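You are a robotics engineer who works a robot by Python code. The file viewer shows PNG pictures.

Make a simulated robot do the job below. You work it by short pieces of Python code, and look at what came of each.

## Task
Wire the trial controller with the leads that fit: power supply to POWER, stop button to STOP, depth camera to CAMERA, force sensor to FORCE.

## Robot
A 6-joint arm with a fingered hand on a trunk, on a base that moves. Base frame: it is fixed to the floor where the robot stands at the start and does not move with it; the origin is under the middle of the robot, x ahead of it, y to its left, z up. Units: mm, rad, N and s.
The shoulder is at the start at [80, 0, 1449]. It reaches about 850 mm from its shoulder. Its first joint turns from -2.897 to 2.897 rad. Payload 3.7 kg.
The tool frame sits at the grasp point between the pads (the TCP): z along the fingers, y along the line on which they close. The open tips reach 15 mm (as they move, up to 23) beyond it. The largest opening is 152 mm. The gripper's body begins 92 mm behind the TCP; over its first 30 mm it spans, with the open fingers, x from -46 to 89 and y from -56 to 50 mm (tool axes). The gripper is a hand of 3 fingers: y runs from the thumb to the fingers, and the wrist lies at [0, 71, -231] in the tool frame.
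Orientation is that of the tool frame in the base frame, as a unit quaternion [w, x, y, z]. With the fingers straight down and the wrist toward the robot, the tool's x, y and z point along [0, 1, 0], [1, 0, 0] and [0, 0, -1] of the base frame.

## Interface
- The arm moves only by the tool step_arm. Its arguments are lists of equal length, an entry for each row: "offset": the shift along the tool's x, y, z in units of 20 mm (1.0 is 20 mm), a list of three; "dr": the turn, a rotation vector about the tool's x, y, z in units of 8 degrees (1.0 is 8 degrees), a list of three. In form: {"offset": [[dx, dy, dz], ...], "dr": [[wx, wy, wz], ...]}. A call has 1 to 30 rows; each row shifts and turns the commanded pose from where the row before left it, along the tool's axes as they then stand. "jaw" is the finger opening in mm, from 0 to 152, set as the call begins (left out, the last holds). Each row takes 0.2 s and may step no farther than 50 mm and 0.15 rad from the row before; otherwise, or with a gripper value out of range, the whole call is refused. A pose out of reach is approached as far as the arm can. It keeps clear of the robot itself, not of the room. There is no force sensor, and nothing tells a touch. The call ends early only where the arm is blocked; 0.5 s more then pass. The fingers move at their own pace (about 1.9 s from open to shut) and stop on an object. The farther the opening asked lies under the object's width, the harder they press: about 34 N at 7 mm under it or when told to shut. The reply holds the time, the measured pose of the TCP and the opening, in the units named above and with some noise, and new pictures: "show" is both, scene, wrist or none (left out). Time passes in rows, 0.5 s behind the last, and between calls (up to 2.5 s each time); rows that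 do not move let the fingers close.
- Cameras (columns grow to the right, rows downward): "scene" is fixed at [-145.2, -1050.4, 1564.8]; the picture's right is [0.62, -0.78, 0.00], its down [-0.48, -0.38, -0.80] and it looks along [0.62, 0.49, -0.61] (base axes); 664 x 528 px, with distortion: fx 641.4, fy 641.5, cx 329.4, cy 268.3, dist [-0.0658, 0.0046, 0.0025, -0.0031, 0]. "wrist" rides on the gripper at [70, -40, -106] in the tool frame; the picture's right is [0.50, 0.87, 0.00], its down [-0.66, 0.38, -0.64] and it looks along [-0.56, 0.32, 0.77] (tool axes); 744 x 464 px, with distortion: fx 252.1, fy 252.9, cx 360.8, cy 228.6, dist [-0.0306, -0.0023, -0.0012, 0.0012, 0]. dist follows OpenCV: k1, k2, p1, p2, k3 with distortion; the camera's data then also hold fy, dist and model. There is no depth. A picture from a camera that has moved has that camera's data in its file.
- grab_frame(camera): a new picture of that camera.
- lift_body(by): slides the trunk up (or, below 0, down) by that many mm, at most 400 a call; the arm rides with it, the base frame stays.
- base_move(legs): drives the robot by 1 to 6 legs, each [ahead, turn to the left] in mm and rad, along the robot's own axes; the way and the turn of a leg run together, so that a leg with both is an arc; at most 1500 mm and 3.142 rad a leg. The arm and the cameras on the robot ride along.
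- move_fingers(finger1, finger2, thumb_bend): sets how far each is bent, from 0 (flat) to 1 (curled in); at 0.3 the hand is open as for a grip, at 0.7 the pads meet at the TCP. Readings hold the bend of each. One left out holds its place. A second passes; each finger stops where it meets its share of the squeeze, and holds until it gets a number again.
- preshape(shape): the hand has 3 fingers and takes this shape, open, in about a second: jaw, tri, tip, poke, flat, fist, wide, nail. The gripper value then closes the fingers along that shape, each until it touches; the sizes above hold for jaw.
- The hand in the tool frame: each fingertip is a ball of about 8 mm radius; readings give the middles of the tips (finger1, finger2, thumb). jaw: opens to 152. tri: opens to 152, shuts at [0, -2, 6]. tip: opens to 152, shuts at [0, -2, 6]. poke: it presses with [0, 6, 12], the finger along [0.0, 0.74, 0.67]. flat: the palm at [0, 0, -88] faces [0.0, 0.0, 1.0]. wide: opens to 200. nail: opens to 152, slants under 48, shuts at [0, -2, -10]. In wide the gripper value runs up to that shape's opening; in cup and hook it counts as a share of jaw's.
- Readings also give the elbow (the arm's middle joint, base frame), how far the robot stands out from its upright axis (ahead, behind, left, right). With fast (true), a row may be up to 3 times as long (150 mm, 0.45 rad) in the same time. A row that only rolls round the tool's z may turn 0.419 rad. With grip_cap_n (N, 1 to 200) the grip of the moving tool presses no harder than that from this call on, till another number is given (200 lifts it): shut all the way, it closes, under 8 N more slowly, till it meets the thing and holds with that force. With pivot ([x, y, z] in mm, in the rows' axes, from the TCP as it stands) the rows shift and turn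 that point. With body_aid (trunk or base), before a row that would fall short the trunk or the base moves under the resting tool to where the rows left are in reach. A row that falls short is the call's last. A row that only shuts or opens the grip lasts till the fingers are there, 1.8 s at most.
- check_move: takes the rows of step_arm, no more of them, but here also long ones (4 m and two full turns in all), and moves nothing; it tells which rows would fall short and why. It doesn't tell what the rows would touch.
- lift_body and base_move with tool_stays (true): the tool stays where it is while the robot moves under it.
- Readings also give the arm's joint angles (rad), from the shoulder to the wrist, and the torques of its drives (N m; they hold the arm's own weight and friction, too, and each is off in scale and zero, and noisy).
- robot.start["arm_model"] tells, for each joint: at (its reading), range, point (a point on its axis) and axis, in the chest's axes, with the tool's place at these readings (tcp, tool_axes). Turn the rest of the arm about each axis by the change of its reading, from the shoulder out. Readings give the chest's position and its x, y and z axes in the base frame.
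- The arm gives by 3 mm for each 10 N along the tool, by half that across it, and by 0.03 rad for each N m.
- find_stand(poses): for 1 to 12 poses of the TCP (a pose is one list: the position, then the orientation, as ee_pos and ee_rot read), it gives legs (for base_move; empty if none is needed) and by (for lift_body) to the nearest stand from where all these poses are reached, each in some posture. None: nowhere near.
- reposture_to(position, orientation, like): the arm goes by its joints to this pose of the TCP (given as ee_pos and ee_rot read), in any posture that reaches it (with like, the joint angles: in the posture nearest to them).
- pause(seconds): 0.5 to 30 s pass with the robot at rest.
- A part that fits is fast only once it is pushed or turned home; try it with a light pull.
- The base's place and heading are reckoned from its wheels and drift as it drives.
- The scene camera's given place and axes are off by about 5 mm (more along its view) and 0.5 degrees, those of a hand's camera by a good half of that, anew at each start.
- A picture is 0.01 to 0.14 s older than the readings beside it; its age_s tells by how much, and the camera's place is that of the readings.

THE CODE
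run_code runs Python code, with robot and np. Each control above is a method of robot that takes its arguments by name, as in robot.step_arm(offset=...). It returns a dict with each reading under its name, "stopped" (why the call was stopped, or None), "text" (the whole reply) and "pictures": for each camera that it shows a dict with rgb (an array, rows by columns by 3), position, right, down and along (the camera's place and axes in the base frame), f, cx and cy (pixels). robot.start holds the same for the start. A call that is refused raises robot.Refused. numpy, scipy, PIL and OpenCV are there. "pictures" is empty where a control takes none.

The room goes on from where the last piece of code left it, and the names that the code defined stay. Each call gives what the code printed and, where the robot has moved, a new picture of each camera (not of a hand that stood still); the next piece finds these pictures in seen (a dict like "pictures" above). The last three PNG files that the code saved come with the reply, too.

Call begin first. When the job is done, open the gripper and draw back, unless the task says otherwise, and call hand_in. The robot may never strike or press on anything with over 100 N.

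Request:
begin()

```text
The code runs in /workdir/runs/start0.
clock: 0.0
ee_pos: [105.0, -482.3, 1039.7]
ee_rot: [0.0, 0.707, 0.707, 0.0]
finger_gap: 151.9
shape: jaw
bend: [0.3, 0.3, 0.3]
fingertips: [[72.6, 41.5, 6.1], [-73.7, 42.2, 5.7], [0.0, -84.4, 6.4]]
joint angles: [1.375, 0.66, 0.0, 1.311, -0.764, -1.997, -1.696]
joint torques: [-0.06, 14.07, 0.33, 5.32, -0.64, 0.01, 0.0]
elbow: [127.2, -233.9, 1199.9]
trunk travel left (down, up): [-809.0, 31.0]
robot x, y, heading: [-1.7, -3.7, 0.002]
stands out: [268.0, 268.0, 304.0, 568.0]
chest position: [1.4, -0.3, 1448.1]
chest axes: [[1.0, 0.0, 0.0], [0.0, 1.0, 0.0002], [0.0, -0.0002, 1.0]]
at 0 s; pictures: scene, wrist
```

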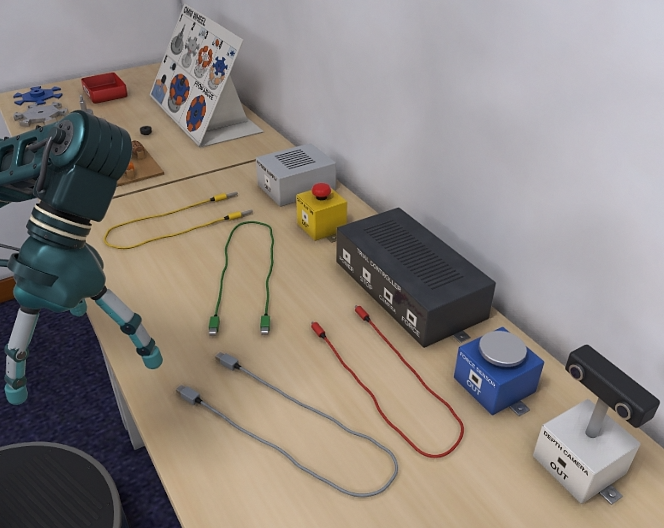

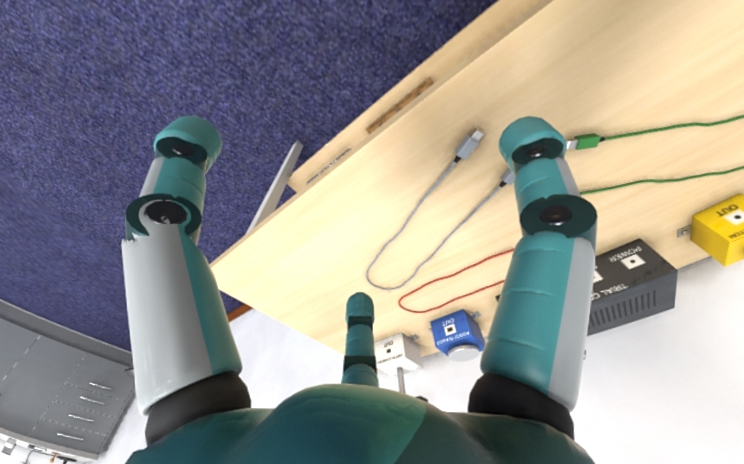

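```python
import json, numpy as np, cv2
from PIL import Image
s=robot.start
for k,v in s.items():
    if k!='pictures': print(k, v)
for c,p in s['pictures'].items():
    print(c,{k:v for k,v in p.items() if k!='rgb'})
im=Image.fromarray(s['pictures']['scene']['rgb'])
im.resize((664*2,528*2),Image.LANCZOS).save('a.png')
```

```text
stopped None
text clock: 0.0
ee_pos: [105.0, -482.3, 1039.7]
ee_rot: [0.0, 0.707, 0.707, 0.0]
finger_gap: 151.9
shape: jaw
bend: [0.3, 0.3, 0.3]
fingertips: [[72.6, 41.5, 6.1], [-73.7, 42.2, 5.7], [0.0, -84.4, 6.4]]
joint angles: [1.375, 0.66, 0.0, 1.311, -0.764, -1.997, -1.696]
joint torques: [-0.06, 14.07, 0.33, 5.32, -0.64, 0.01, 0.0]
elbow: [127.2, -233.9, 1199.9]
trunk travel left (down, up): [-809.0, 31.0]
robot x, y, heading: [-1.7, -3.7, 0.002]
stands out: [268.0, 268.0, 304.0, 568.0]
chest position: [1.4, -0.3, 1448.1]
chest axes: [[1.0, 0.0, 0.0], [0.0, 1.0, 0.0002], [0.0, -0.0002, 1.0]]
clock 0.0
ee_pos [105.0, -482.3, 1039.7]
ee_rot [0.0, 0.707, 0.707, 0.0]
finger_gap 151.9
shape jaw
bend [0.3, 0.3, 0.3]
fingertips [[72.6, 41.5, 6.1], [-73.7, 42.2, 5.7], [0.0, -84.4, 6.4]]
joint angles [1.375, 0.66, 0.0, 1.311, -0.764, -1.997, -1.696]
joint torques [-0.06, 14.07, 0.33, 5.32, -0.64, 0.01, 0.0]
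elbow [127.2, -233.9, 1199.9]
trunk travel left (down, up) [-809.0, 31.0]
robot x, y, heading [-1.7, -3.7, 0.002]
stands out [268.0, 268.0, 304.0, 568.0]
chest position [1.4, -0.3, 1448.1]
chest axes [[1.0, 0.0, 0.0], [0.0, 1.0, 0.0002], [0.0, -0.0002, 1.0]]
arm_model {'at': [1.37584, 0.66026, 0.0, 1.31109, -0.7648, -1.99718, -1.69576], 'range': [[-2.86234, 2.86234], [-1.15192, 2.16421], [0.0, 0.0], [0.03491, 2.56563], [-2.86234, 2.86234], [-2.00713, 0.95993], [-3.00197, 3.00197]], 'point': [[80.0, 0.3, 98.3], [80.0, 0.2, 0.1], [92.2, -61.4, -80.8], [126.0, -232.3, -248.0], [143.5, -321.4, -247.6], [175.3, -482.1, -178.2], [130.3, -482.1, -231.8]], 'axis': [[0.0, -0.0002, -1.0], [-0.981, -0.1938, 0.0001], [0.0, 0.0, 0.0], [-0.981, -0.1938, 0.0001], [0.1784, -0.9033, 0.3901], [-0.7602, 0.1252, 0.6375], [-0.6426, 0.0001, -0.7662]], 'slides': [False, False, False, False, False, False, False], 'tcp': [104.7, -482.2, -408.8], 'tool_axes': [[0.0004, 1.0, -0.0002], [1.0, -0.0004, 0.0003], [0.0003, -0.0002, -1.0]]}
scene {'position': array([ -145.2, -1050.4,  1564.8]), 'right': array([ 0.6208, -0.784 ,  0.    ]), 'down': array([-0.4751, -0.3762, -0.7954]), 'along': array([ 0.6236,  0.4938, -0.6061]), 'f': 641.4, 'cx': 329.4, 'cy': 268.3, 'fy': 641.5, 'dist': array([-0.0658,  0.0046,  0.0025, -0.0031,  0.    ]), 'model': 'radial', 'age_s': 0.036}
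wrist {'position': array([  66. , -411.8, 1146.1]), 'right': array([ 8.661e-01,  4.999e-01, -6.000e-04]), 'down': array([ 0.3829, -0.6628,  0.6435]), 'along': array([ 0.3214, -0.5576, -0.7654]), 'f': 252.1, 'cx': 360.8, 'cy': 228.6, 'fy': 252.9, 'dist': array([-0.0306, -0.0023, -0.0012,  0.0012,  0.    ]), 'model': 'radial', 'age_s': 0.027}
at 0 s; pictures: a.png
```

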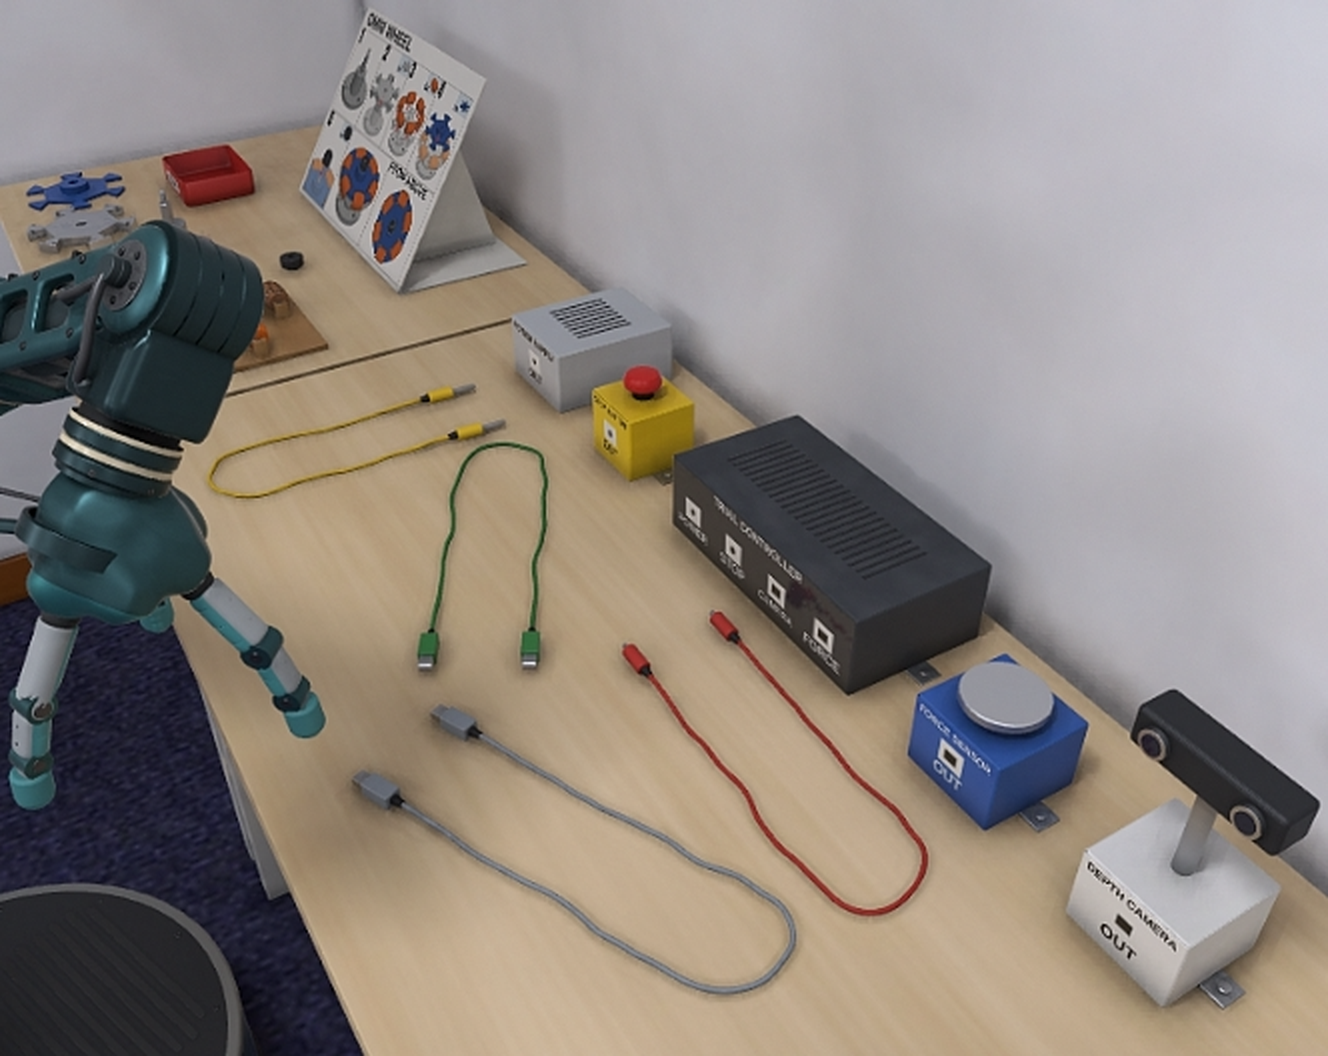

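```python
helpers = r'''
import numpy as np, cv2, pickle
from PIL import Image, ImageDraw
from scipy.spatial.transform import Rotation as Rot
np.set_printoptions(precision=3, suppress=True, linewidth=160)
def K(p): return np.array([[p['f'],0,p['cx']],[0,p.get('fy',p['f']),p['cy']],[0,0,1.]])
def Rc(p):
    M=np.array([p['right'],p['down'],p['along']],float)
    u,_,vt=np.linalg.svd(M); return u@vt
def proj(p,X):
    X=np.atleast_2d(np.array(X,float)); Y=(X-p['position'])@Rc(p).T
    uv,_=cv2.projectPoints(Y,np.zeros(3),np.zeros(3),K(p),np.array(p['dist'],float))
    return uv.reshape(-1,2).squeeze()
def ray(p,uv):
    n=cv2.undistortPointsIter(np.array(uv,float).reshape(-1,1,2),K(p),np.array(p['dist'],float),None,None,(3,50,1e-9)).reshape(-1,2)
    d=np.c_[n,np.ones(len(n))]@Rc(p); d/=np.linalg.norm(d,axis=1)[:,None]
    return d.squeeze()
def onplane(p,uv,val,ax=2):
    d=np.atleast_2d(ray(p,uv)); o=np.array(p['position'])
    t=(val-o[ax])/d[:,ax]; return (o+d*t[:,None]).squeeze()
def tri(obs):
    A=np.zeros((3,3));b=np.zeros(3)
    for p,uv in obs:
        d=ray(p,uv);M=np.eye(3)-np.outer(d,d);A+=M;b+=M@p['position']
    X=np.linalg.solve(A,b)
    return X,[np.round(proj(p,X)-uv,1) for p,uv in obs]
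def crop(p,box,sc,name,grid=20,marks=None,rot=0):
    rgb=p['rgb'] if isinstance(p,dict) else p
    x0,y0,x1,y1=[int(v) for v in box]
    im=Image.fromarray(rgb).crop((x0,y0,x1,y1)).resize((int((x1-x0)*sc),int((y1-y0)*sc)),Image.BICUBIC)
    d=ImageDraw.Draw(im)
    if grid:
        for x in range((x0//grid+1)*grid,x1,grid):
            X=(x-x0+.5)*sc; d.line([(X,0),(X,8)],fill=(255,0,255)); d.text((X+2,8),str(x),fill=(255,0,255))
        for y in range((y0//grid+1)*grid,y1,grid):
            Y=(y-y0+.5)*sc; d.line([(0,Y),(8,Y)],fill=(255,0,255)); d.text((10,Y-5),str(y),fill=(255,0,255))
    if marks is not None:
        for m in np.atleast_2d(marks):
            X=(m[0]-x0+.5)*sc;Y=(m[1]-y0+.5)*sc
            d.line([(X-5,Y),(X+5,Y)],fill=(0,255,255));d.line([(X,Y-5),(X,Y+5)],fill=(0,255,255))
    if name: im.save(name)
    return im
def q2R(q): return Rot.from_quat([q[1],q[2],q[3],q[0]]).as_matrix()
def R2q(R):
    q=Rot.from_matrix(R).as_quat(); return [float(q[3]),float(q[0]),float(q[1]),float(q[2])]
'''
open('helpers.py','w').write(helpers); exec(helpers)
S0=s['pictures']['scene'];W0=s['pictures']['wrist']
crop(W0,(360,100,744,400),3.5,'a.png')
crop(S0,(160,130,460,430),4,'b.png')
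```

```text
at 0 s; pictures: a.png, b.png
```

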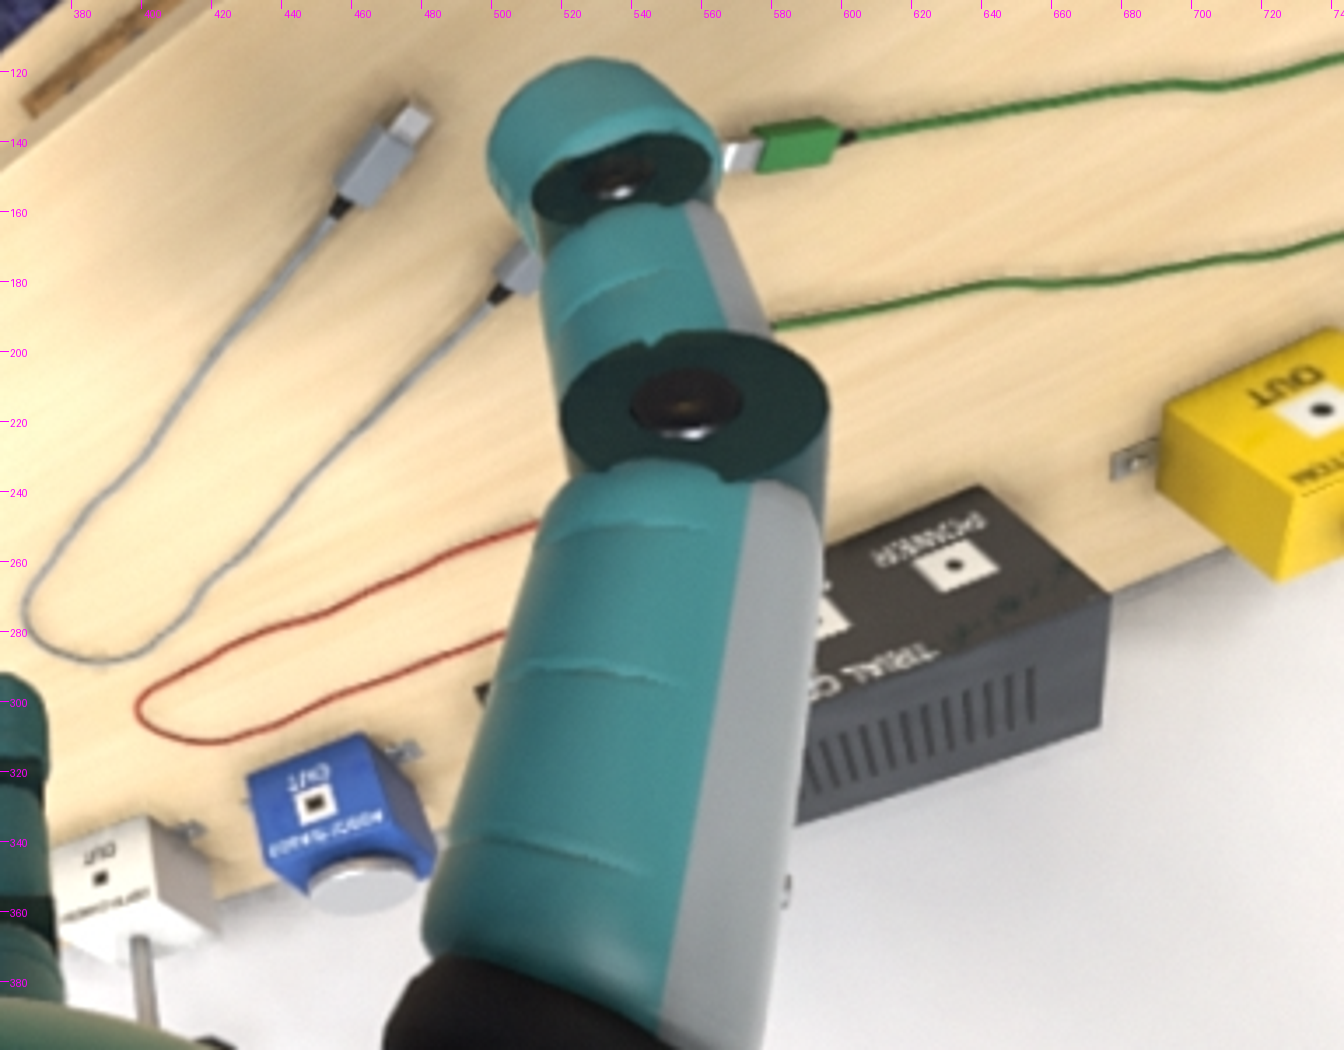

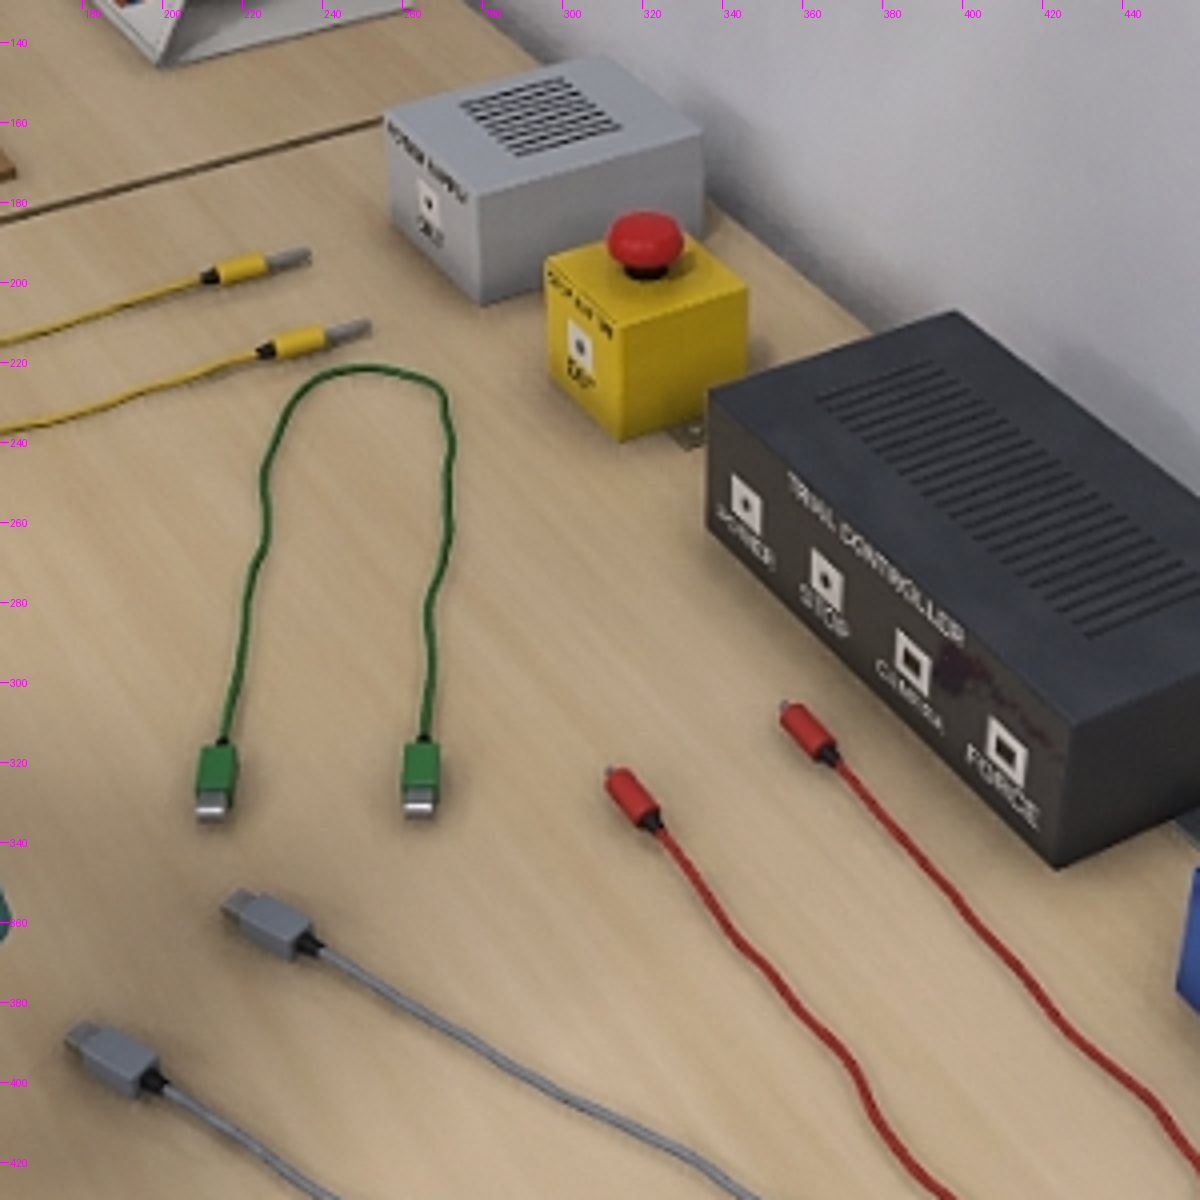

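```python
pts={'POWER':((345.8,255.8),(632.3,261.2)),'stopOUT':((304.5,215.8),(737.5,216.7)),'forceOUT':((475.5,379),(449.5,329)),'camOUT':((561.8,461.8),(388,350)),
'ctl corner':((336,260.5),(639,238)),'greyplug':((197.5,399),(457,159)),'green':((214.5,314.5),(602.5,138.5))}
for k,(a,b) in pts.items(): print(k,*tri([(S0,a),(W0,b)]))
```

```text
POWER [ 659.459 -453.173  839.951] [array([-0.2, -3.3]), array([-4.3, -1.7])]
stopOUT [ 714.5   -301.901  842.261] [array([-0.5, -2.5]), array([-4.4, -1. ])]
forceOUT [ 533.66  -803.329  835.252] [array([ 0.8, -4.1]), array([-2.3, -1.9])]
camOUT [ 469.506 -972.011  834.902] [array([ 1. , -3.9]), array([-1.5, -1.5])]
ctl corner [ 674.146 -418.259  802.803] [array([-0.1, -2.7]), array([-3.5, -1.3])]
greyplug [ 255.217 -477.202  807.077] [array([ 2.3, -3.7]), array([-3.8, -2.7])]
green [ 406.218 -353.461  809.662] [array([ 0.7, -3.4]), array([-5. , -1.6])]
at 0 s; pictures: none, as the robot has not moved
```

```python
Z=[[0,0,0]]
ims=[]
for sh in ['jaw','tri','tip','nail']:
    r=robot.preshape(shape=sh)
    for g in [60,40,25,15,8,0]:
        r=robot.step_arm(offset=Z*5,dr=Z*5,jaw=g,show='both' if g==15 else 'none')
        print(sh,g,r['finger_gap'],r['bend'],r['fingertips'],r['ee_pos'])
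        if g==15:
            ims.append((r['pictures']['wrist']['rgb'],r['pictures']['scene']['rgb']))
print(r['text'])
Image.fromarray(np.vstack([np.hstack([ims[0][0],ims[1][0]]),np.hstack([ims[2][0],ims[3][0]])])).save('a.png')
Image.fromarray(np.hstack([i[1][220:440,0:180] for i in ims])).resize((180*4*2,440),Image.BICUBIC).save('b.png')
```

```text
jaw 60 58.3 [0.54, 0.54, 0.55] [[34.3, 19.1, 6.2], [-32.5, 19.1, 5.5], [0.0, -37.2, 5.7]] [105.0, -482.3, 1039.7]
jaw 40 39.6 [0.6, 0.6, 0.6] [[23.4, 14.5, 6.0], [-23.7, 14.2, 6.0], [-0.8, -28.0, 6.0]] [105.0, -482.3, 1039.7]
jaw 25 25.0 [0.63, 0.63, 0.64] [[19.0, 9.9, 5.4], [-17.7, 10.2, 5.7], [-0.8, -21.3, 6.6]] [105.0, -482.3, 1039.7]
jaw 15 14.4 [0.66, 0.66, 0.66] [[13.1, 7.4, 5.5], [-13.4, 7.6, 5.5], [0.2, -16.4, 6.3]] [105.0, -482.3, 1039.7]
jaw 8 8.7 [0.68, 0.68, 0.68] [[10.9, 5.5, 5.5], [-11.0, 6.6, 6.0], [0.3, -11.9, 6.5]] [105.0, -482.3, 1039.7]
jaw 0 0.0 [0.71, 0.71, 0.7] [[5.0, 2.7, 5.6], [-5.0, 2.7, 6.1], [0.1, -6.0, 4.5]] [105.0, -482.3, 1039.7]
tri 60 60.2 [0.54, 0.54, 0.54] [[32.7, 18.5, 6.4], [-33.1, 18.8, 6.4], [0.0, -38.7, 6.1]] [105.0, -482.3, 1039.7]
tri 40 40.7 [0.59, 0.59, 0.59] [[25.1, 13.9, 6.3], [-25.2, 13.8, 5.9], [0.1, -29.2, 5.2]] [105.0, -482.3, 1039.7]
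tri 25 26.2 [0.64, 0.64, 0.63] [[17.3, 10.2, 5.8], [-18.4, 10.3, 6.1], [-0.4, -21.5, 6.9]] [105.0, -482.3, 1039.7]
tri 15 16.0 [0.66, 0.66, 0.66] [[14.1, 8.2, 6.2], [-13.9, 8.1, 6.4], [-0.1, -16.4, 5.9]] [105.0, -482.3, 1039.7]
tri 8 8.0 [0.68, 0.68, 0.68] [[10.5, 5.9, 6.2], [-9.7, 6.5, 6.6], [-0.4, -12.6, 6.0]] [105.0, -482.3, 1039.7]
tri 0 0.0 [0.71, 0.71, 0.7] [[5.9, 3.0, 5.8], [-5.1, 3.2, 6.9], [0.2, -6.2, 6.1]] [105.0, -482.3, 1039.7]
tip 60 59.5 [0.54, 0.54, 0.54] [[32.6, 19.4, 5.8], [-32.9, 19.1, 6.0], [-0.9, -38.6, 5.8]] [105.0, -482.3, 1039.7]
tip 40 41.1 [0.59, 0.59, 0.59] [[24.9, 14.4, 6.2], [-25.0, 13.5, 5.5], [-0.5, -28.6, 6.0]] [105.0, -482.3, 1039.7]
tip 25 26.1 [0.64, 0.64, 0.63] [[18.8, 10.1, 6.0], [-17.7, 10.2, 5.5], [0.1, -21.4, 6.9]] [105.0, -482.3, 1039.7]
tip 15 15.2 [0.66, 0.66, 0.66] [[12.4, 8.3, 5.9], [-12.7, 8.4, 6.0], [0.3, -15.2, 5.9]] [105.0, -482.3, 1039.7]
tip 8 8.7 [0.68, 0.68, 0.68] [[9.7, 5.7, 6.4], [-9.3, 5.7, 6.0], [-0.6, -11.5, 5.5]] [105.0, -482.3, 1039.7]
tip 0 0.0 [0.71, 0.71, 0.7] [[4.8, 3.4, 4.5], [-5.1, 3.2, 5.0], [0.1, -6.4, 5.0]] [105.0, -482.3, 1039.7]
nail 60 59.8 [0.56, 0.56, 0.44] [[33.0, 19.0, -2.2], [-33.4, 18.8, -2.1], [0.2, -39.6, -2.3]] [105.0, -482.4, 1039.7]
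nail 40 39.3 [0.64, 0.64, 0.51] [[24.6, 13.8, -10.1], [-25.5, 13.2, -9.7], [0.0, -28.8, -8.6]] [105.0, -482.3, 1039.7]
nail 25 25.2 [0.7, 0.7, 0.55] [[18.8, 10.0, -9.9], [-18.3, 9.4, -9.9], [1.0, -21.1, -9.9]] [105.0, -482.3, 1039.7]
nail 15 14.5 [0.72, 0.72, 0.58] [[13.0, 7.8, -10.1], [-14.4, 7.9, -9.5], [-0.1, -15.8, -10.0]] [105.0, -482.3, 1039.7]
nail 8 8.0 [0.73, 0.73, 0.6] [[10.3, 6.7, -9.9], [-11.6, 5.5, -10.6], [-0.1, -12.5, -10.5]] [105.0, -482.3, 1039.7]
nail 0 0.0 [0.76, 0.76, 0.91] [[6.1, 3.4, -11.4], [-5.8, 2.9, -10.8], [-0.3, -5.9, -11.9]] [105.0, -482.3, 1039.7]
clock: 47.5
ee_pos: [105.0, -482.3, 1039.7]
ee_rot: [0.0, 0.707, 0.707, 0.0]
finger_gap: 0.0
shape: nail
bend: [0.76, 0.76, 0.91]
fingertips: [[6.1, 3.4, -11.4], [-5.8, 2.9, -10.8], [-0.3, -5.9, -11.9]]
joint angles: [1.375, 0.66, 0.0, 1.311, -0.764, -1.997, -1.696]
joint torques: [0.11, 13.59, 0.19, 5.13, -0.64, -0.02, 0.01]
elbow: [127.2, -233.9, 1199.9]
joints allow a turn about the tool's z of: [0.0, -1.396]
trunk travel left (down, up): [-809.0, 31.0]
robot x, y, heading: [-1.7, -3.7, 0.002]
stands out: [268.0, 268.0, 304.0, 543.0]
chest position: [1.4, -0.4, 1448.1]
chest axes: [[1.0, 0.0, 0.0], [0.0, 1.0, 0.0002], [0.0, -0.0002, 1.0]]
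at 48 s; pictures: scene, wrist, a.png, b.png
```

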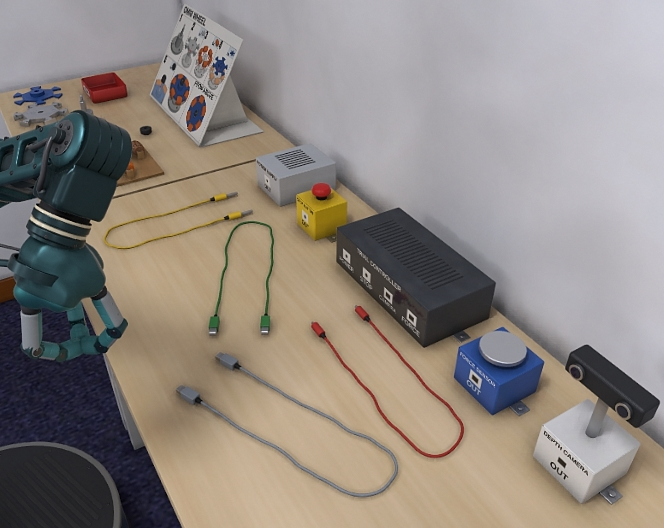

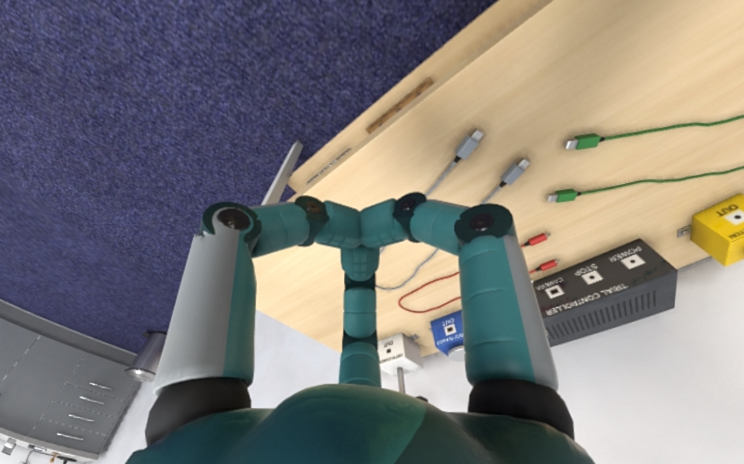

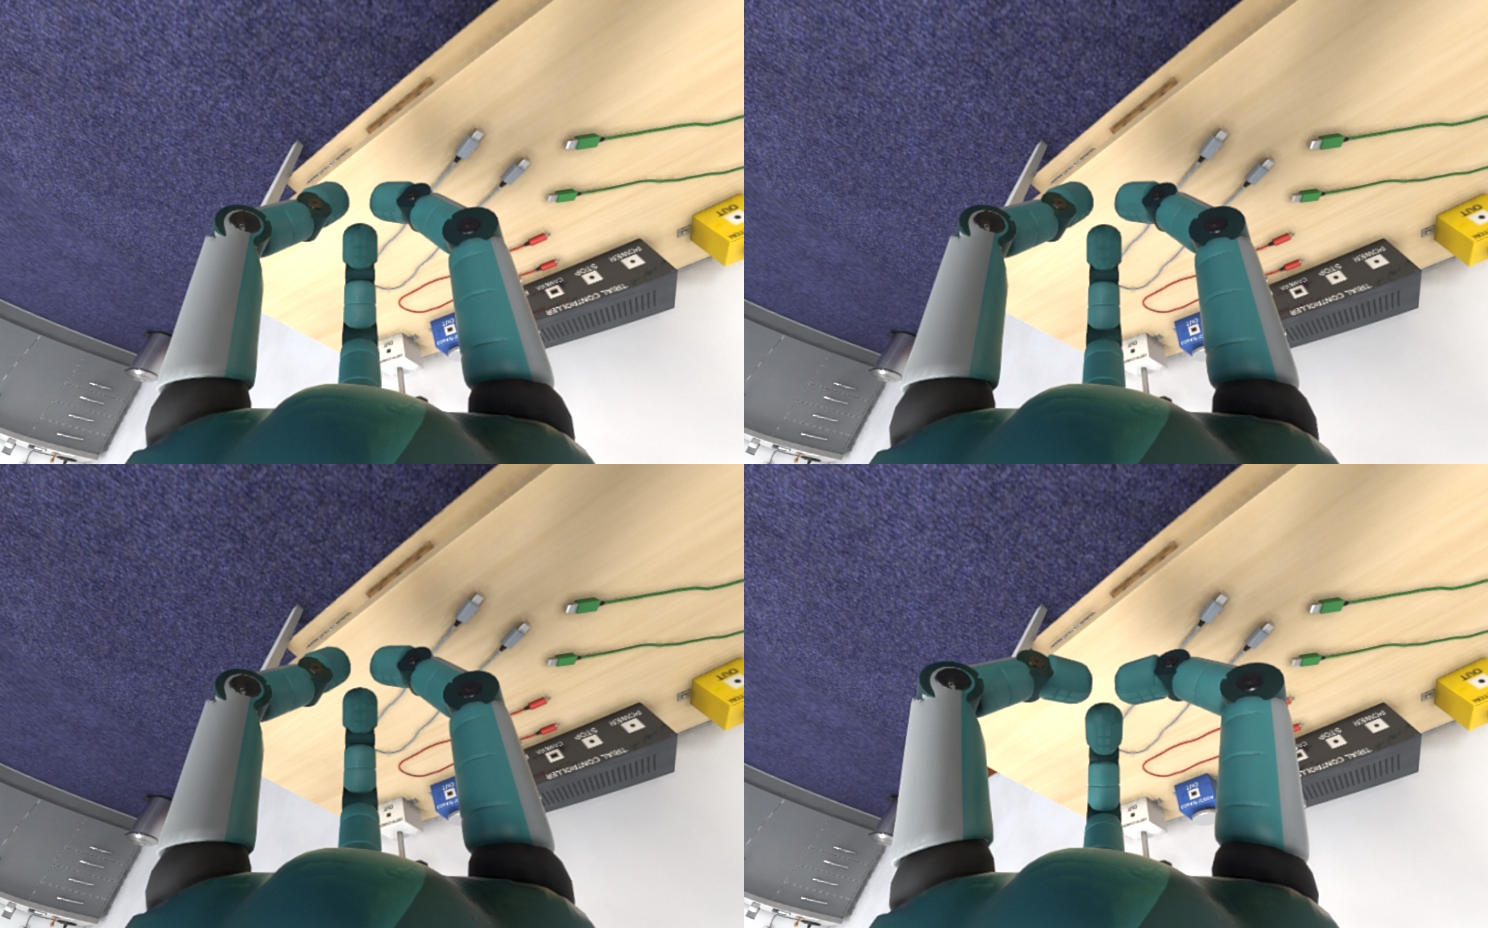

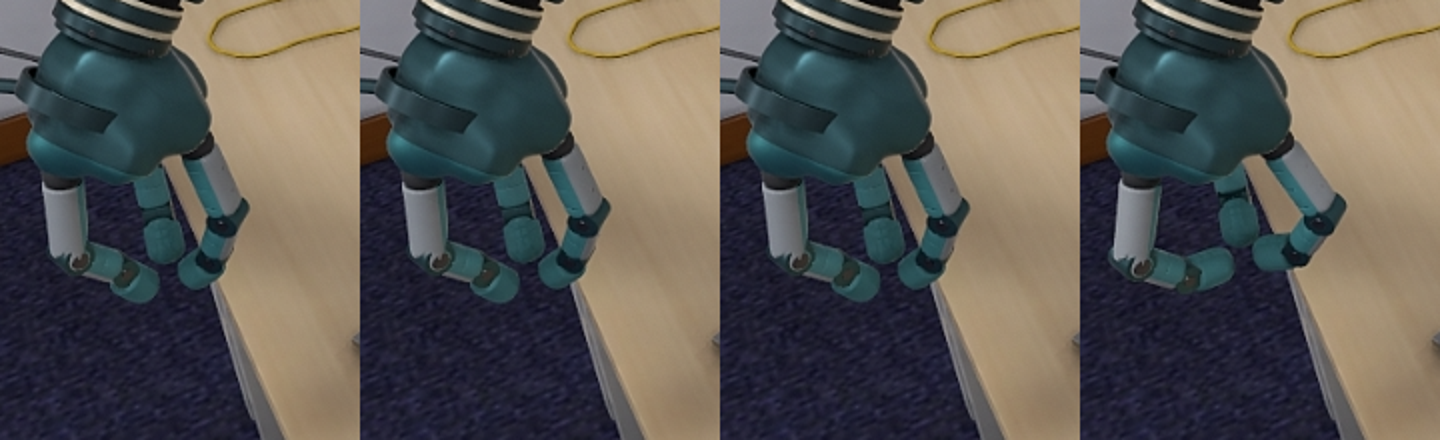

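```python
h2 = r'''
from scipy.optimize import least_squares
AM=robot.start['arm_model']
JI=[0,1,3,4,5,6]
A_at=np.array(AM['at']);A_pt=np.array(AM['point']);A_ax=np.array(AM['axis'],float);A_rg=np.array(AM['range'])
for i in JI: A_ax[i]/=np.linalg.norm(A_ax[i])
def orth(M):
    u,_,vt=np.linalg.svd(M); return u@vt
T_R0=orth(np.array(AM['tool_axes']).T);T_p0=np.array(AM['tcp'])
def fk(q,full=False):
    R=np.eye(3);t=np.zeros(3);pts=[]
    for i in JI:
        pts.append(R@A_pt[i]+t)
        Ri=Rot.from_rotvec(A_ax[i]*(q[i]-A_at[i])).as_matrix()
        t=t+R@(A_pt[i]-Ri@A_pt[i]);R=R@Ri
    if full: return R@T_p0+t,R@T_R0,np.array(pts)
    return R@T_p0+t,R@T_R0
W_t=T_R0.T@(A_pt[5]-T_p0)
def Rz(a): return Rot.from_rotvec([0,0,a]).as_matrix()
def Rx(a): return Rot.from_rotvec([a,0,0]).as_matrix()
def Ry(a): return Rot.from_rotvec([0,a,0]).as_matrix()
def wrap(a): return (a+np.pi)%(2*np.pi)-np.pi
def sang(a,b,n):
    a=a-n*(a@n);b=b-n*(b@n);return np.arctan2(np.cross(a,b)@n,a@b)
def ik_all(p,R):
    "p,R in chest frame; analytic; list of q"
    w=p+R@W_t; sh=A_pt[1]; el=A_pt[3]; wr=A_pt[5]
    L1=np.linalg.norm(el-sh);L2=np.linalg.norm(wr-el);d=np.linalg.norm(w-sh)
    c=(d*d-L1*L1-L2*L2)/(2*L1*L2)
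    if abs(c)>1: return []
    b0=sang(el-sh,wr-el,A_ax[3]); out=[]
    for sg in (1,-1):
        q=A_at.copy(); q[3]=A_at[3]+sg*np.arccos(c)-b0
        R3=Rot.from_rotvec(A_ax[3]*(q[3]-A_at[3])).as_matrix()
        w1=el+R3@(wr-el)-sh
        d0=sang(wr-sh,w-sh,A_ax[0]); q[0]=wrap(A_at[0]+d0)
        R0=Rot.from_rotvec(A_ax[0]*d0).as_matrix()
        d1=sang(w1,R0.T@(w-sh),A_ax[1]); q[1]=A_at[1]+d1
        Ra=R0@Rot.from_rotvec(A_ax[1]*d1).as_matrix()@R3
        M=Ra.T@R@T_R0.T
        a4,a5,a6=A_ax[4],A_ax[5],A_ax[6]; t6=M@a6
        e0=sang(a4,a6,a5); e=np.arccos(np.clip(t6@a4,-1,1))
        for s2 in (1,-1):
            qq=q.copy(); d5=s2*e-e0; R5=Rot.from_rotvec(a5*d5).as_matrix()
            d4=sang(R5@a6,t6,a4); R4=Rot.from_rotvec(a4*d4).as_matrix()
            N=(R4@R5).T@M; d6=sang(a5,N@a5,a6)
            qq[4]=wrap(A_at[4]+d4);qq[5]=wrap(A_at[5]+d5);qq[6]=wrap(A_at[6]+d6)
            out.append(qq)
    return out
def margin(q): return min(min(q[i]-A_rg[i,0],A_rg[i,1]-q[i]) for i in JI)
def chest_of(r): return np.array(r['chest position']),orth(np.array(r['chest axes']).T)
def ik(p,R,ch,near=None):
    cp,cR=ch
    L=[q for q in ik_all(cR.T@(np.array(p)-cp),cR.T@R) if margin(q)>0]
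    if near is not None: L.sort(key=lambda q:np.abs(q-near).sum())
    return L
'''
open('h2.py','w').write(h2); exec(h2)
print(fk(A_at)); print(ik_all(*fk(A_at)))
q=np.array([.3,.9,0,1.,.5,-1.,.7]); print(ik_all(*fk(q)))
print('edge',onplane(S0,[(100,345),(150,460),(180,525)],800))
print('back edge',onplane(S0,[(280,140),(520,330),(660,450)],800))
for k,uv in {'yel1':[(237,193.5),(226,195.5),(214,197.5),(210,199)],'yel2':[(252,211),(240,213.5),(228,216),(224,217.5)],
 'red1':[(311,321.5),(312.5,323.5),(321.5,333),(324,336)],'grn':[(212,333),(212.5,328),(214,317),(214.5,314)],'grey':[(177,388),(182,391),(195,398),(200,400.5)]}.items():
    P=onplane(S0,uv,806); print(k,P[0],np.linalg.norm(np.diff(P,axis=0),axis=1))
```

```text
(array([ 104.7, -482.2, -408.8]), array([[ 0.,  1.,  0.],
       [ 1., -0., -0.],
       [-0.,  0., -1.]]))
[array([1.376, 0.66 , 0.   , 1.311, 2.377, 1.997, 1.446]), array([ 1.376,  0.66 ,  0.   ,  1.311, -0.765, -1.997, -1.696]), array([ 1.376,  1.581,  0.   , -0.841,  2.339,  1.068,  2.286]), array([ 1.376,  1.581,  0.   , -0.841, -0.803, -1.068, -0.856])]
[array([ 0.3  ,  0.9  ,  0.   ,  1.   , -2.642,  1.   , -2.442]), array([ 0.3,  0.9,  0. ,  1. ,  0.5, -1. ,  0.7]), array([ 0.3  ,  1.56 ,  0.   , -0.529, -1.729,  0.421,  2.731]), array([ 0.3  ,  1.56 ,  0.   , -0.529,  1.413, -0.421, -0.411])]
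edge [[ 229.159 -253.946  800.   ]
 [ 131.693 -506.419  800.   ]
 [  90.623 -616.707  800.   ]]
back edge [[ 1004.832    28.879   800.   ]
 [  710.091  -801.407   800.   ]
 [  599.949 -1078.413   800.   ]]
yel1 [726.808 -87.807 806.   ] [25.865 27.796 10.503]
yel2 [ 693.43 -167.84  806.  ] [27.426 27.124  9.998]
red1 [ 494.369 -502.679  806.   ] [ 5.901 29.104  8.678]
grn [ 365.591 -387.667  806.   ] [12.728 28.783  8.047]
grey [ 243.705 -437.045  806.   ] [10.944 26.84   9.907]
at 48 s; pictures: none, as the robot has not moved
```

```python
r=robot.preshape(shape='jaw')
FI={}
for b in [0.55,0.66,0.8,0.9,1.0]:
    r=robot.move_fingers(finger1=0.3,finger2=0.3,thumb_bend=b)
    r=robot.pause(seconds=1)
    FI[b]=(robot.grab_frame(camera='wrist'),robot.grab_frame(camera='scene'))
    print(b,r['bend'],r['fingertips'])
for b in [0.15,0.0]:
    r=robot.move_fingers(finger1=0.3,finger2=0.3,thumb_bend=b)
    r=robot.pause(seconds=2)
    FI[b]=(robot.grab_frame(camera='wrist'),robot.grab_frame(camera='scene'))
    print(b,r['bend'],r['fingertips'])
print(FI[0.0][0].keys())
Image.fromarray(np.hstack([FI[b][1]['pictures']['scene']['rgb'][230:440,0:110] for b in sorted(FI)])).resize((110*7*2,420),Image.BICUBIC).save('b.png')
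Image.fromarray(np.vstack([np.hstack([FI[b][0]['pictures']['wrist']['rgb'][60:464,60:460] for b in bb]) for bb in ([0.,.15,.55,.66],[.8,.9,1.,1.])])).save('a.png')
```

```text
0.55 [0.3, 0.3, 0.55] [[73.5, 42.0, 5.4], [-73.6, 42.1, 6.1], [0.4, -37.0, 6.0]]
0.66 [0.3, 0.3, 0.67] [[73.5, 42.0, 5.4], [-73.6, 42.1, 6.1], [-0.1, -15.7, 6.7]]
0.8 [0.3, 0.3, 0.8] [[73.5, 42.0, 5.4], [-73.6, 42.1, 6.1], [0.3, 8.6, -5.7]]
0.9 [0.3, 0.3, 0.95] [[73.5, 42.0, 5.4], [-73.6, 42.1, 6.1], [-0.1, 21.9, -26.8]]
1.0 [0.3, 0.3, 1.0] [[73.5, 42.0, 5.4], [-73.6, 42.1, 6.1], [-0.5, 29.1, -43.7]]
0.15 [0.3, 0.3, 0.16] [[73.5, 42.0, 5.4], [-73.6, 42.1, 6.1], [0.3, -102.1, -4.0]]
0.0 [0.3, 0.3, 0.0] [[73.5, 42.0, 5.4], [-73.6, 42.1, 6.1], [0.5, -116.1, -15.3]]
dict_keys(['stopped', 'text', 'taken', 'pictures'])
at 65 s; pictures: scene, wrist, b.png, a.png
```

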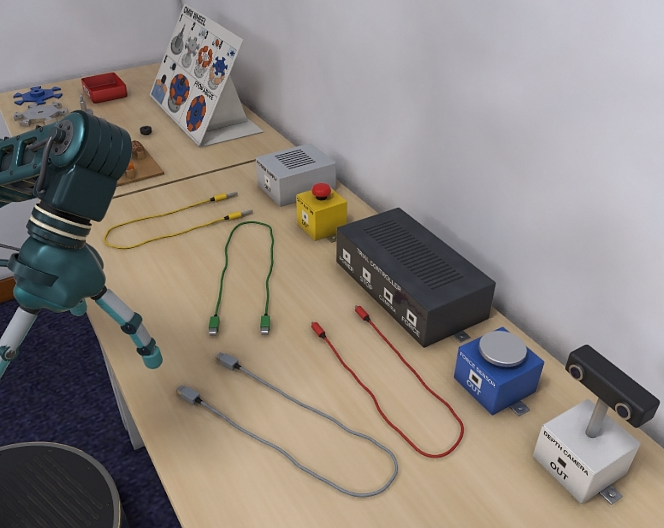

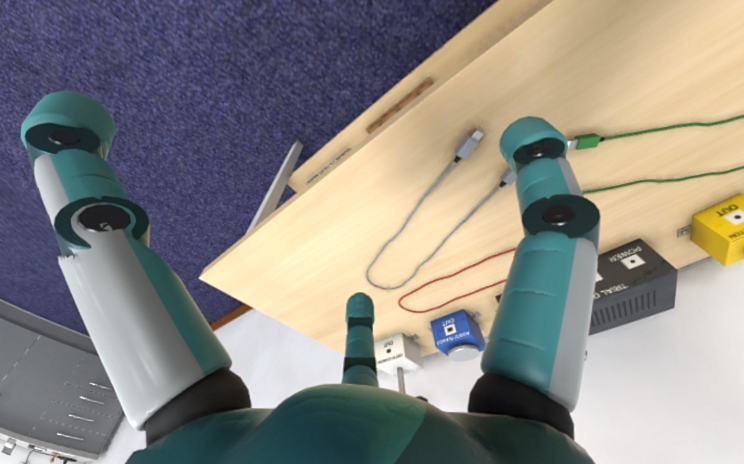

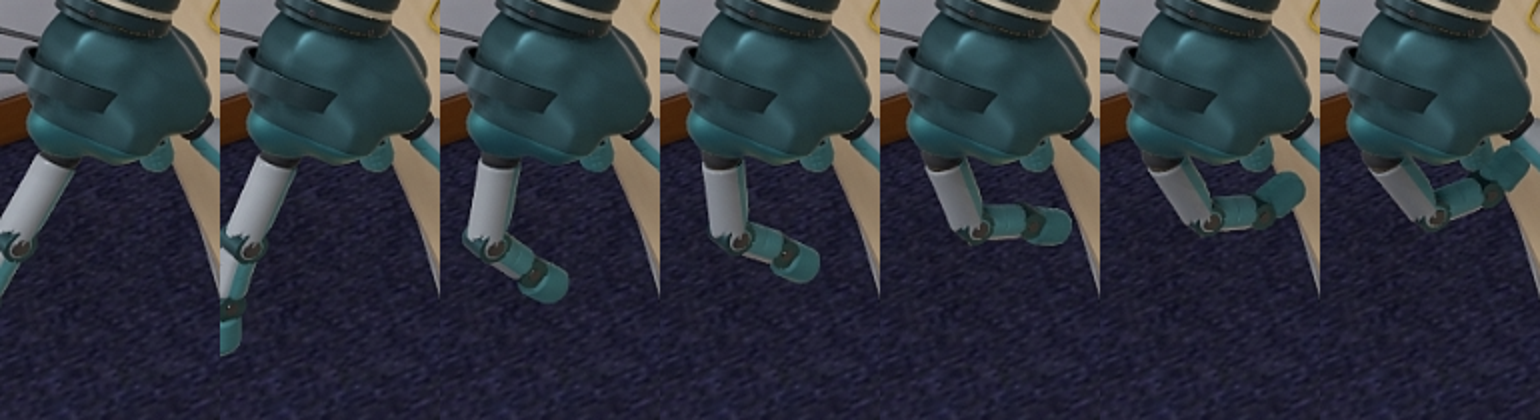

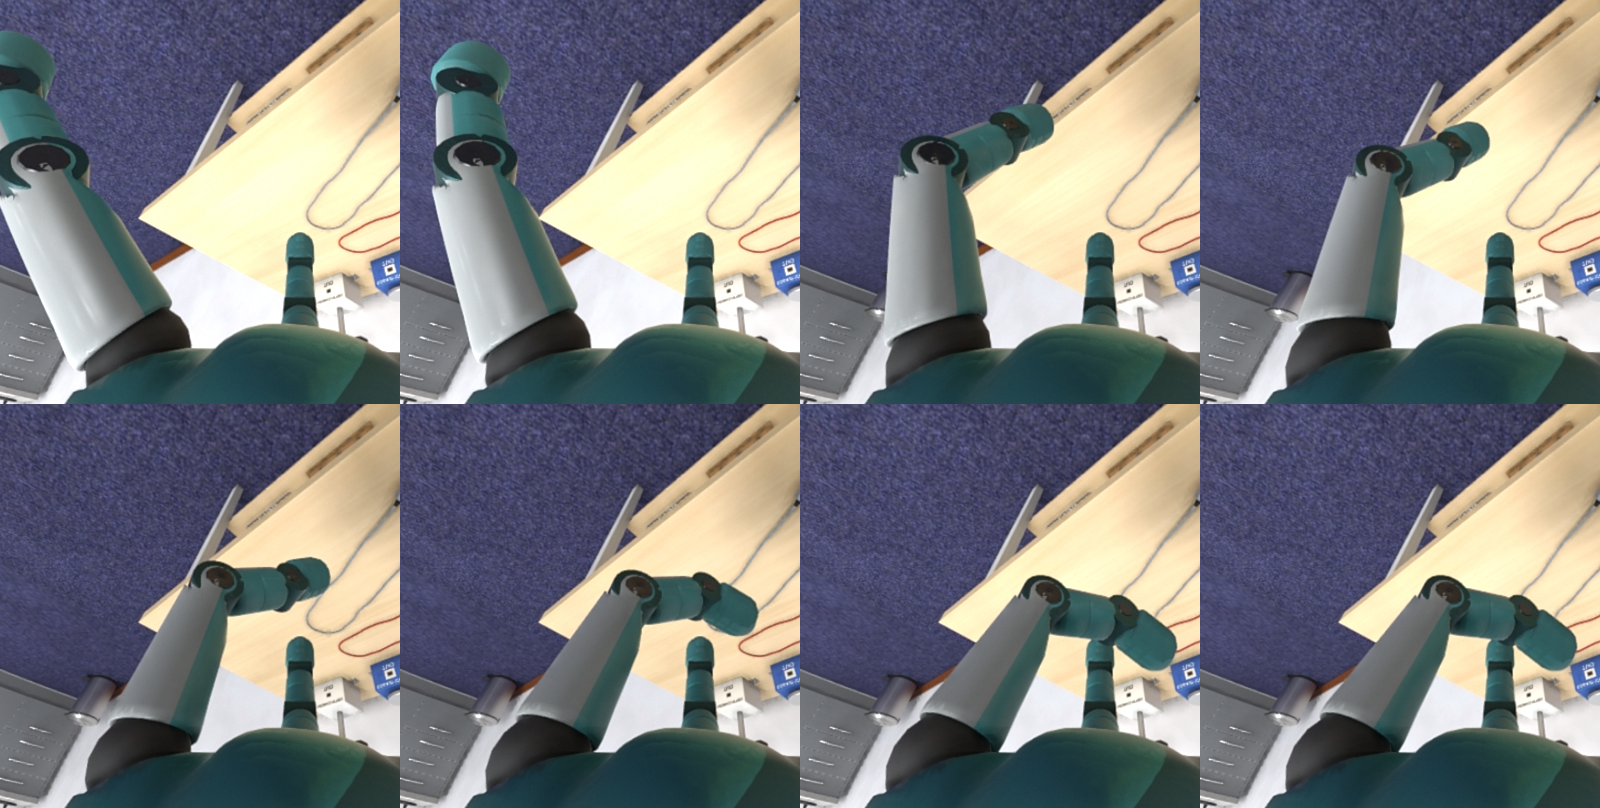

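```python
CT={'position':np.array([70.,-40,-106]),'right':np.array([.5,.866,0]),'down':np.array([-.6628,.3829,-.6435]),'along':np.array([-.5576,.3214,.7654]),'f':252.1,'fy':252.9,'cx':360.8,'cy':228.6,'dist':W0['dist']}
for b,uvs in {0:[(105,216),(65,138)],.3:[(163,211),(177,148)],.55:[(196,213),(269,184)],.66:[(243,219),(317,203)],.8:[(280,235),(354,229)],1:[(303,249),(385,263)]}.items():
    print(b,onplane(CT,uvs,9,0).round(1).tolist())
print(onplane(CT,[(195,410)],0,0))
r=robot.preshape(shape='jaw')
r=robot.step_arm(offset=Z*5,dr=Z*5,jaw=152)
print(r['text'])
```

```text
0 [[9.0, -75.6, -59.8], [9.0, -99.4, -39.9]]
0.3 [[9.0, -66.8, -51.8], [9.0, -78.3, -22.9]]
0.55 [[9.0, -60.0, -48.1], [9.0, -46.2, -19.9]]
0.66 [[9.0, -48.0, -43.3], [9.0, -26.0, -18.2]]
0.8 [[9.0, -35.6, -43.9], [9.0, -8.1, -24.5]]
1 [[9.0, -27.1, -46.1], [9.0, 6.5, -37.1]]
[  0.    -39.27  -91.692]
clock: 67.1
ee_pos: [105.0, -482.3, 1039.7]
ee_rot: [0.0, 0.707, 0.707, 0.0]
finger_gap: 151.1
shape: jaw
bend: [0.3, 0.3, 0.23]
fingertips: [[73.5, 42.0, 5.4], [-73.6, 42.1, 6.1], [0.4, -84.3, 5.9]]
joint angles: [1.375, 0.66, 0.0, 1.311, -0.764, -1.997, -1.696]
joint torques: [-0.21, 13.33, 0.92, 5.11, -0.68, 0.04, 0.08]
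elbow: [127.2, -233.9, 1199.9]
joints allow a turn about the tool's z of: [0.0, -1.396]
trunk travel left (down, up): [-809.0, 31.0]
robot x, y, heading: [-1.7, -3.7, 0.002]
stands out: [268.0, 268.0, 304.0, 568.0]
chest position: [1.4, -0.4, 1448.1]
chest axes: [[1.0, 0.0, 0.0], [0.0, 1.0, 0.0002], [0.0, -0.0002, 1.0]]
at 67 s; pictures: scene, wrist
```

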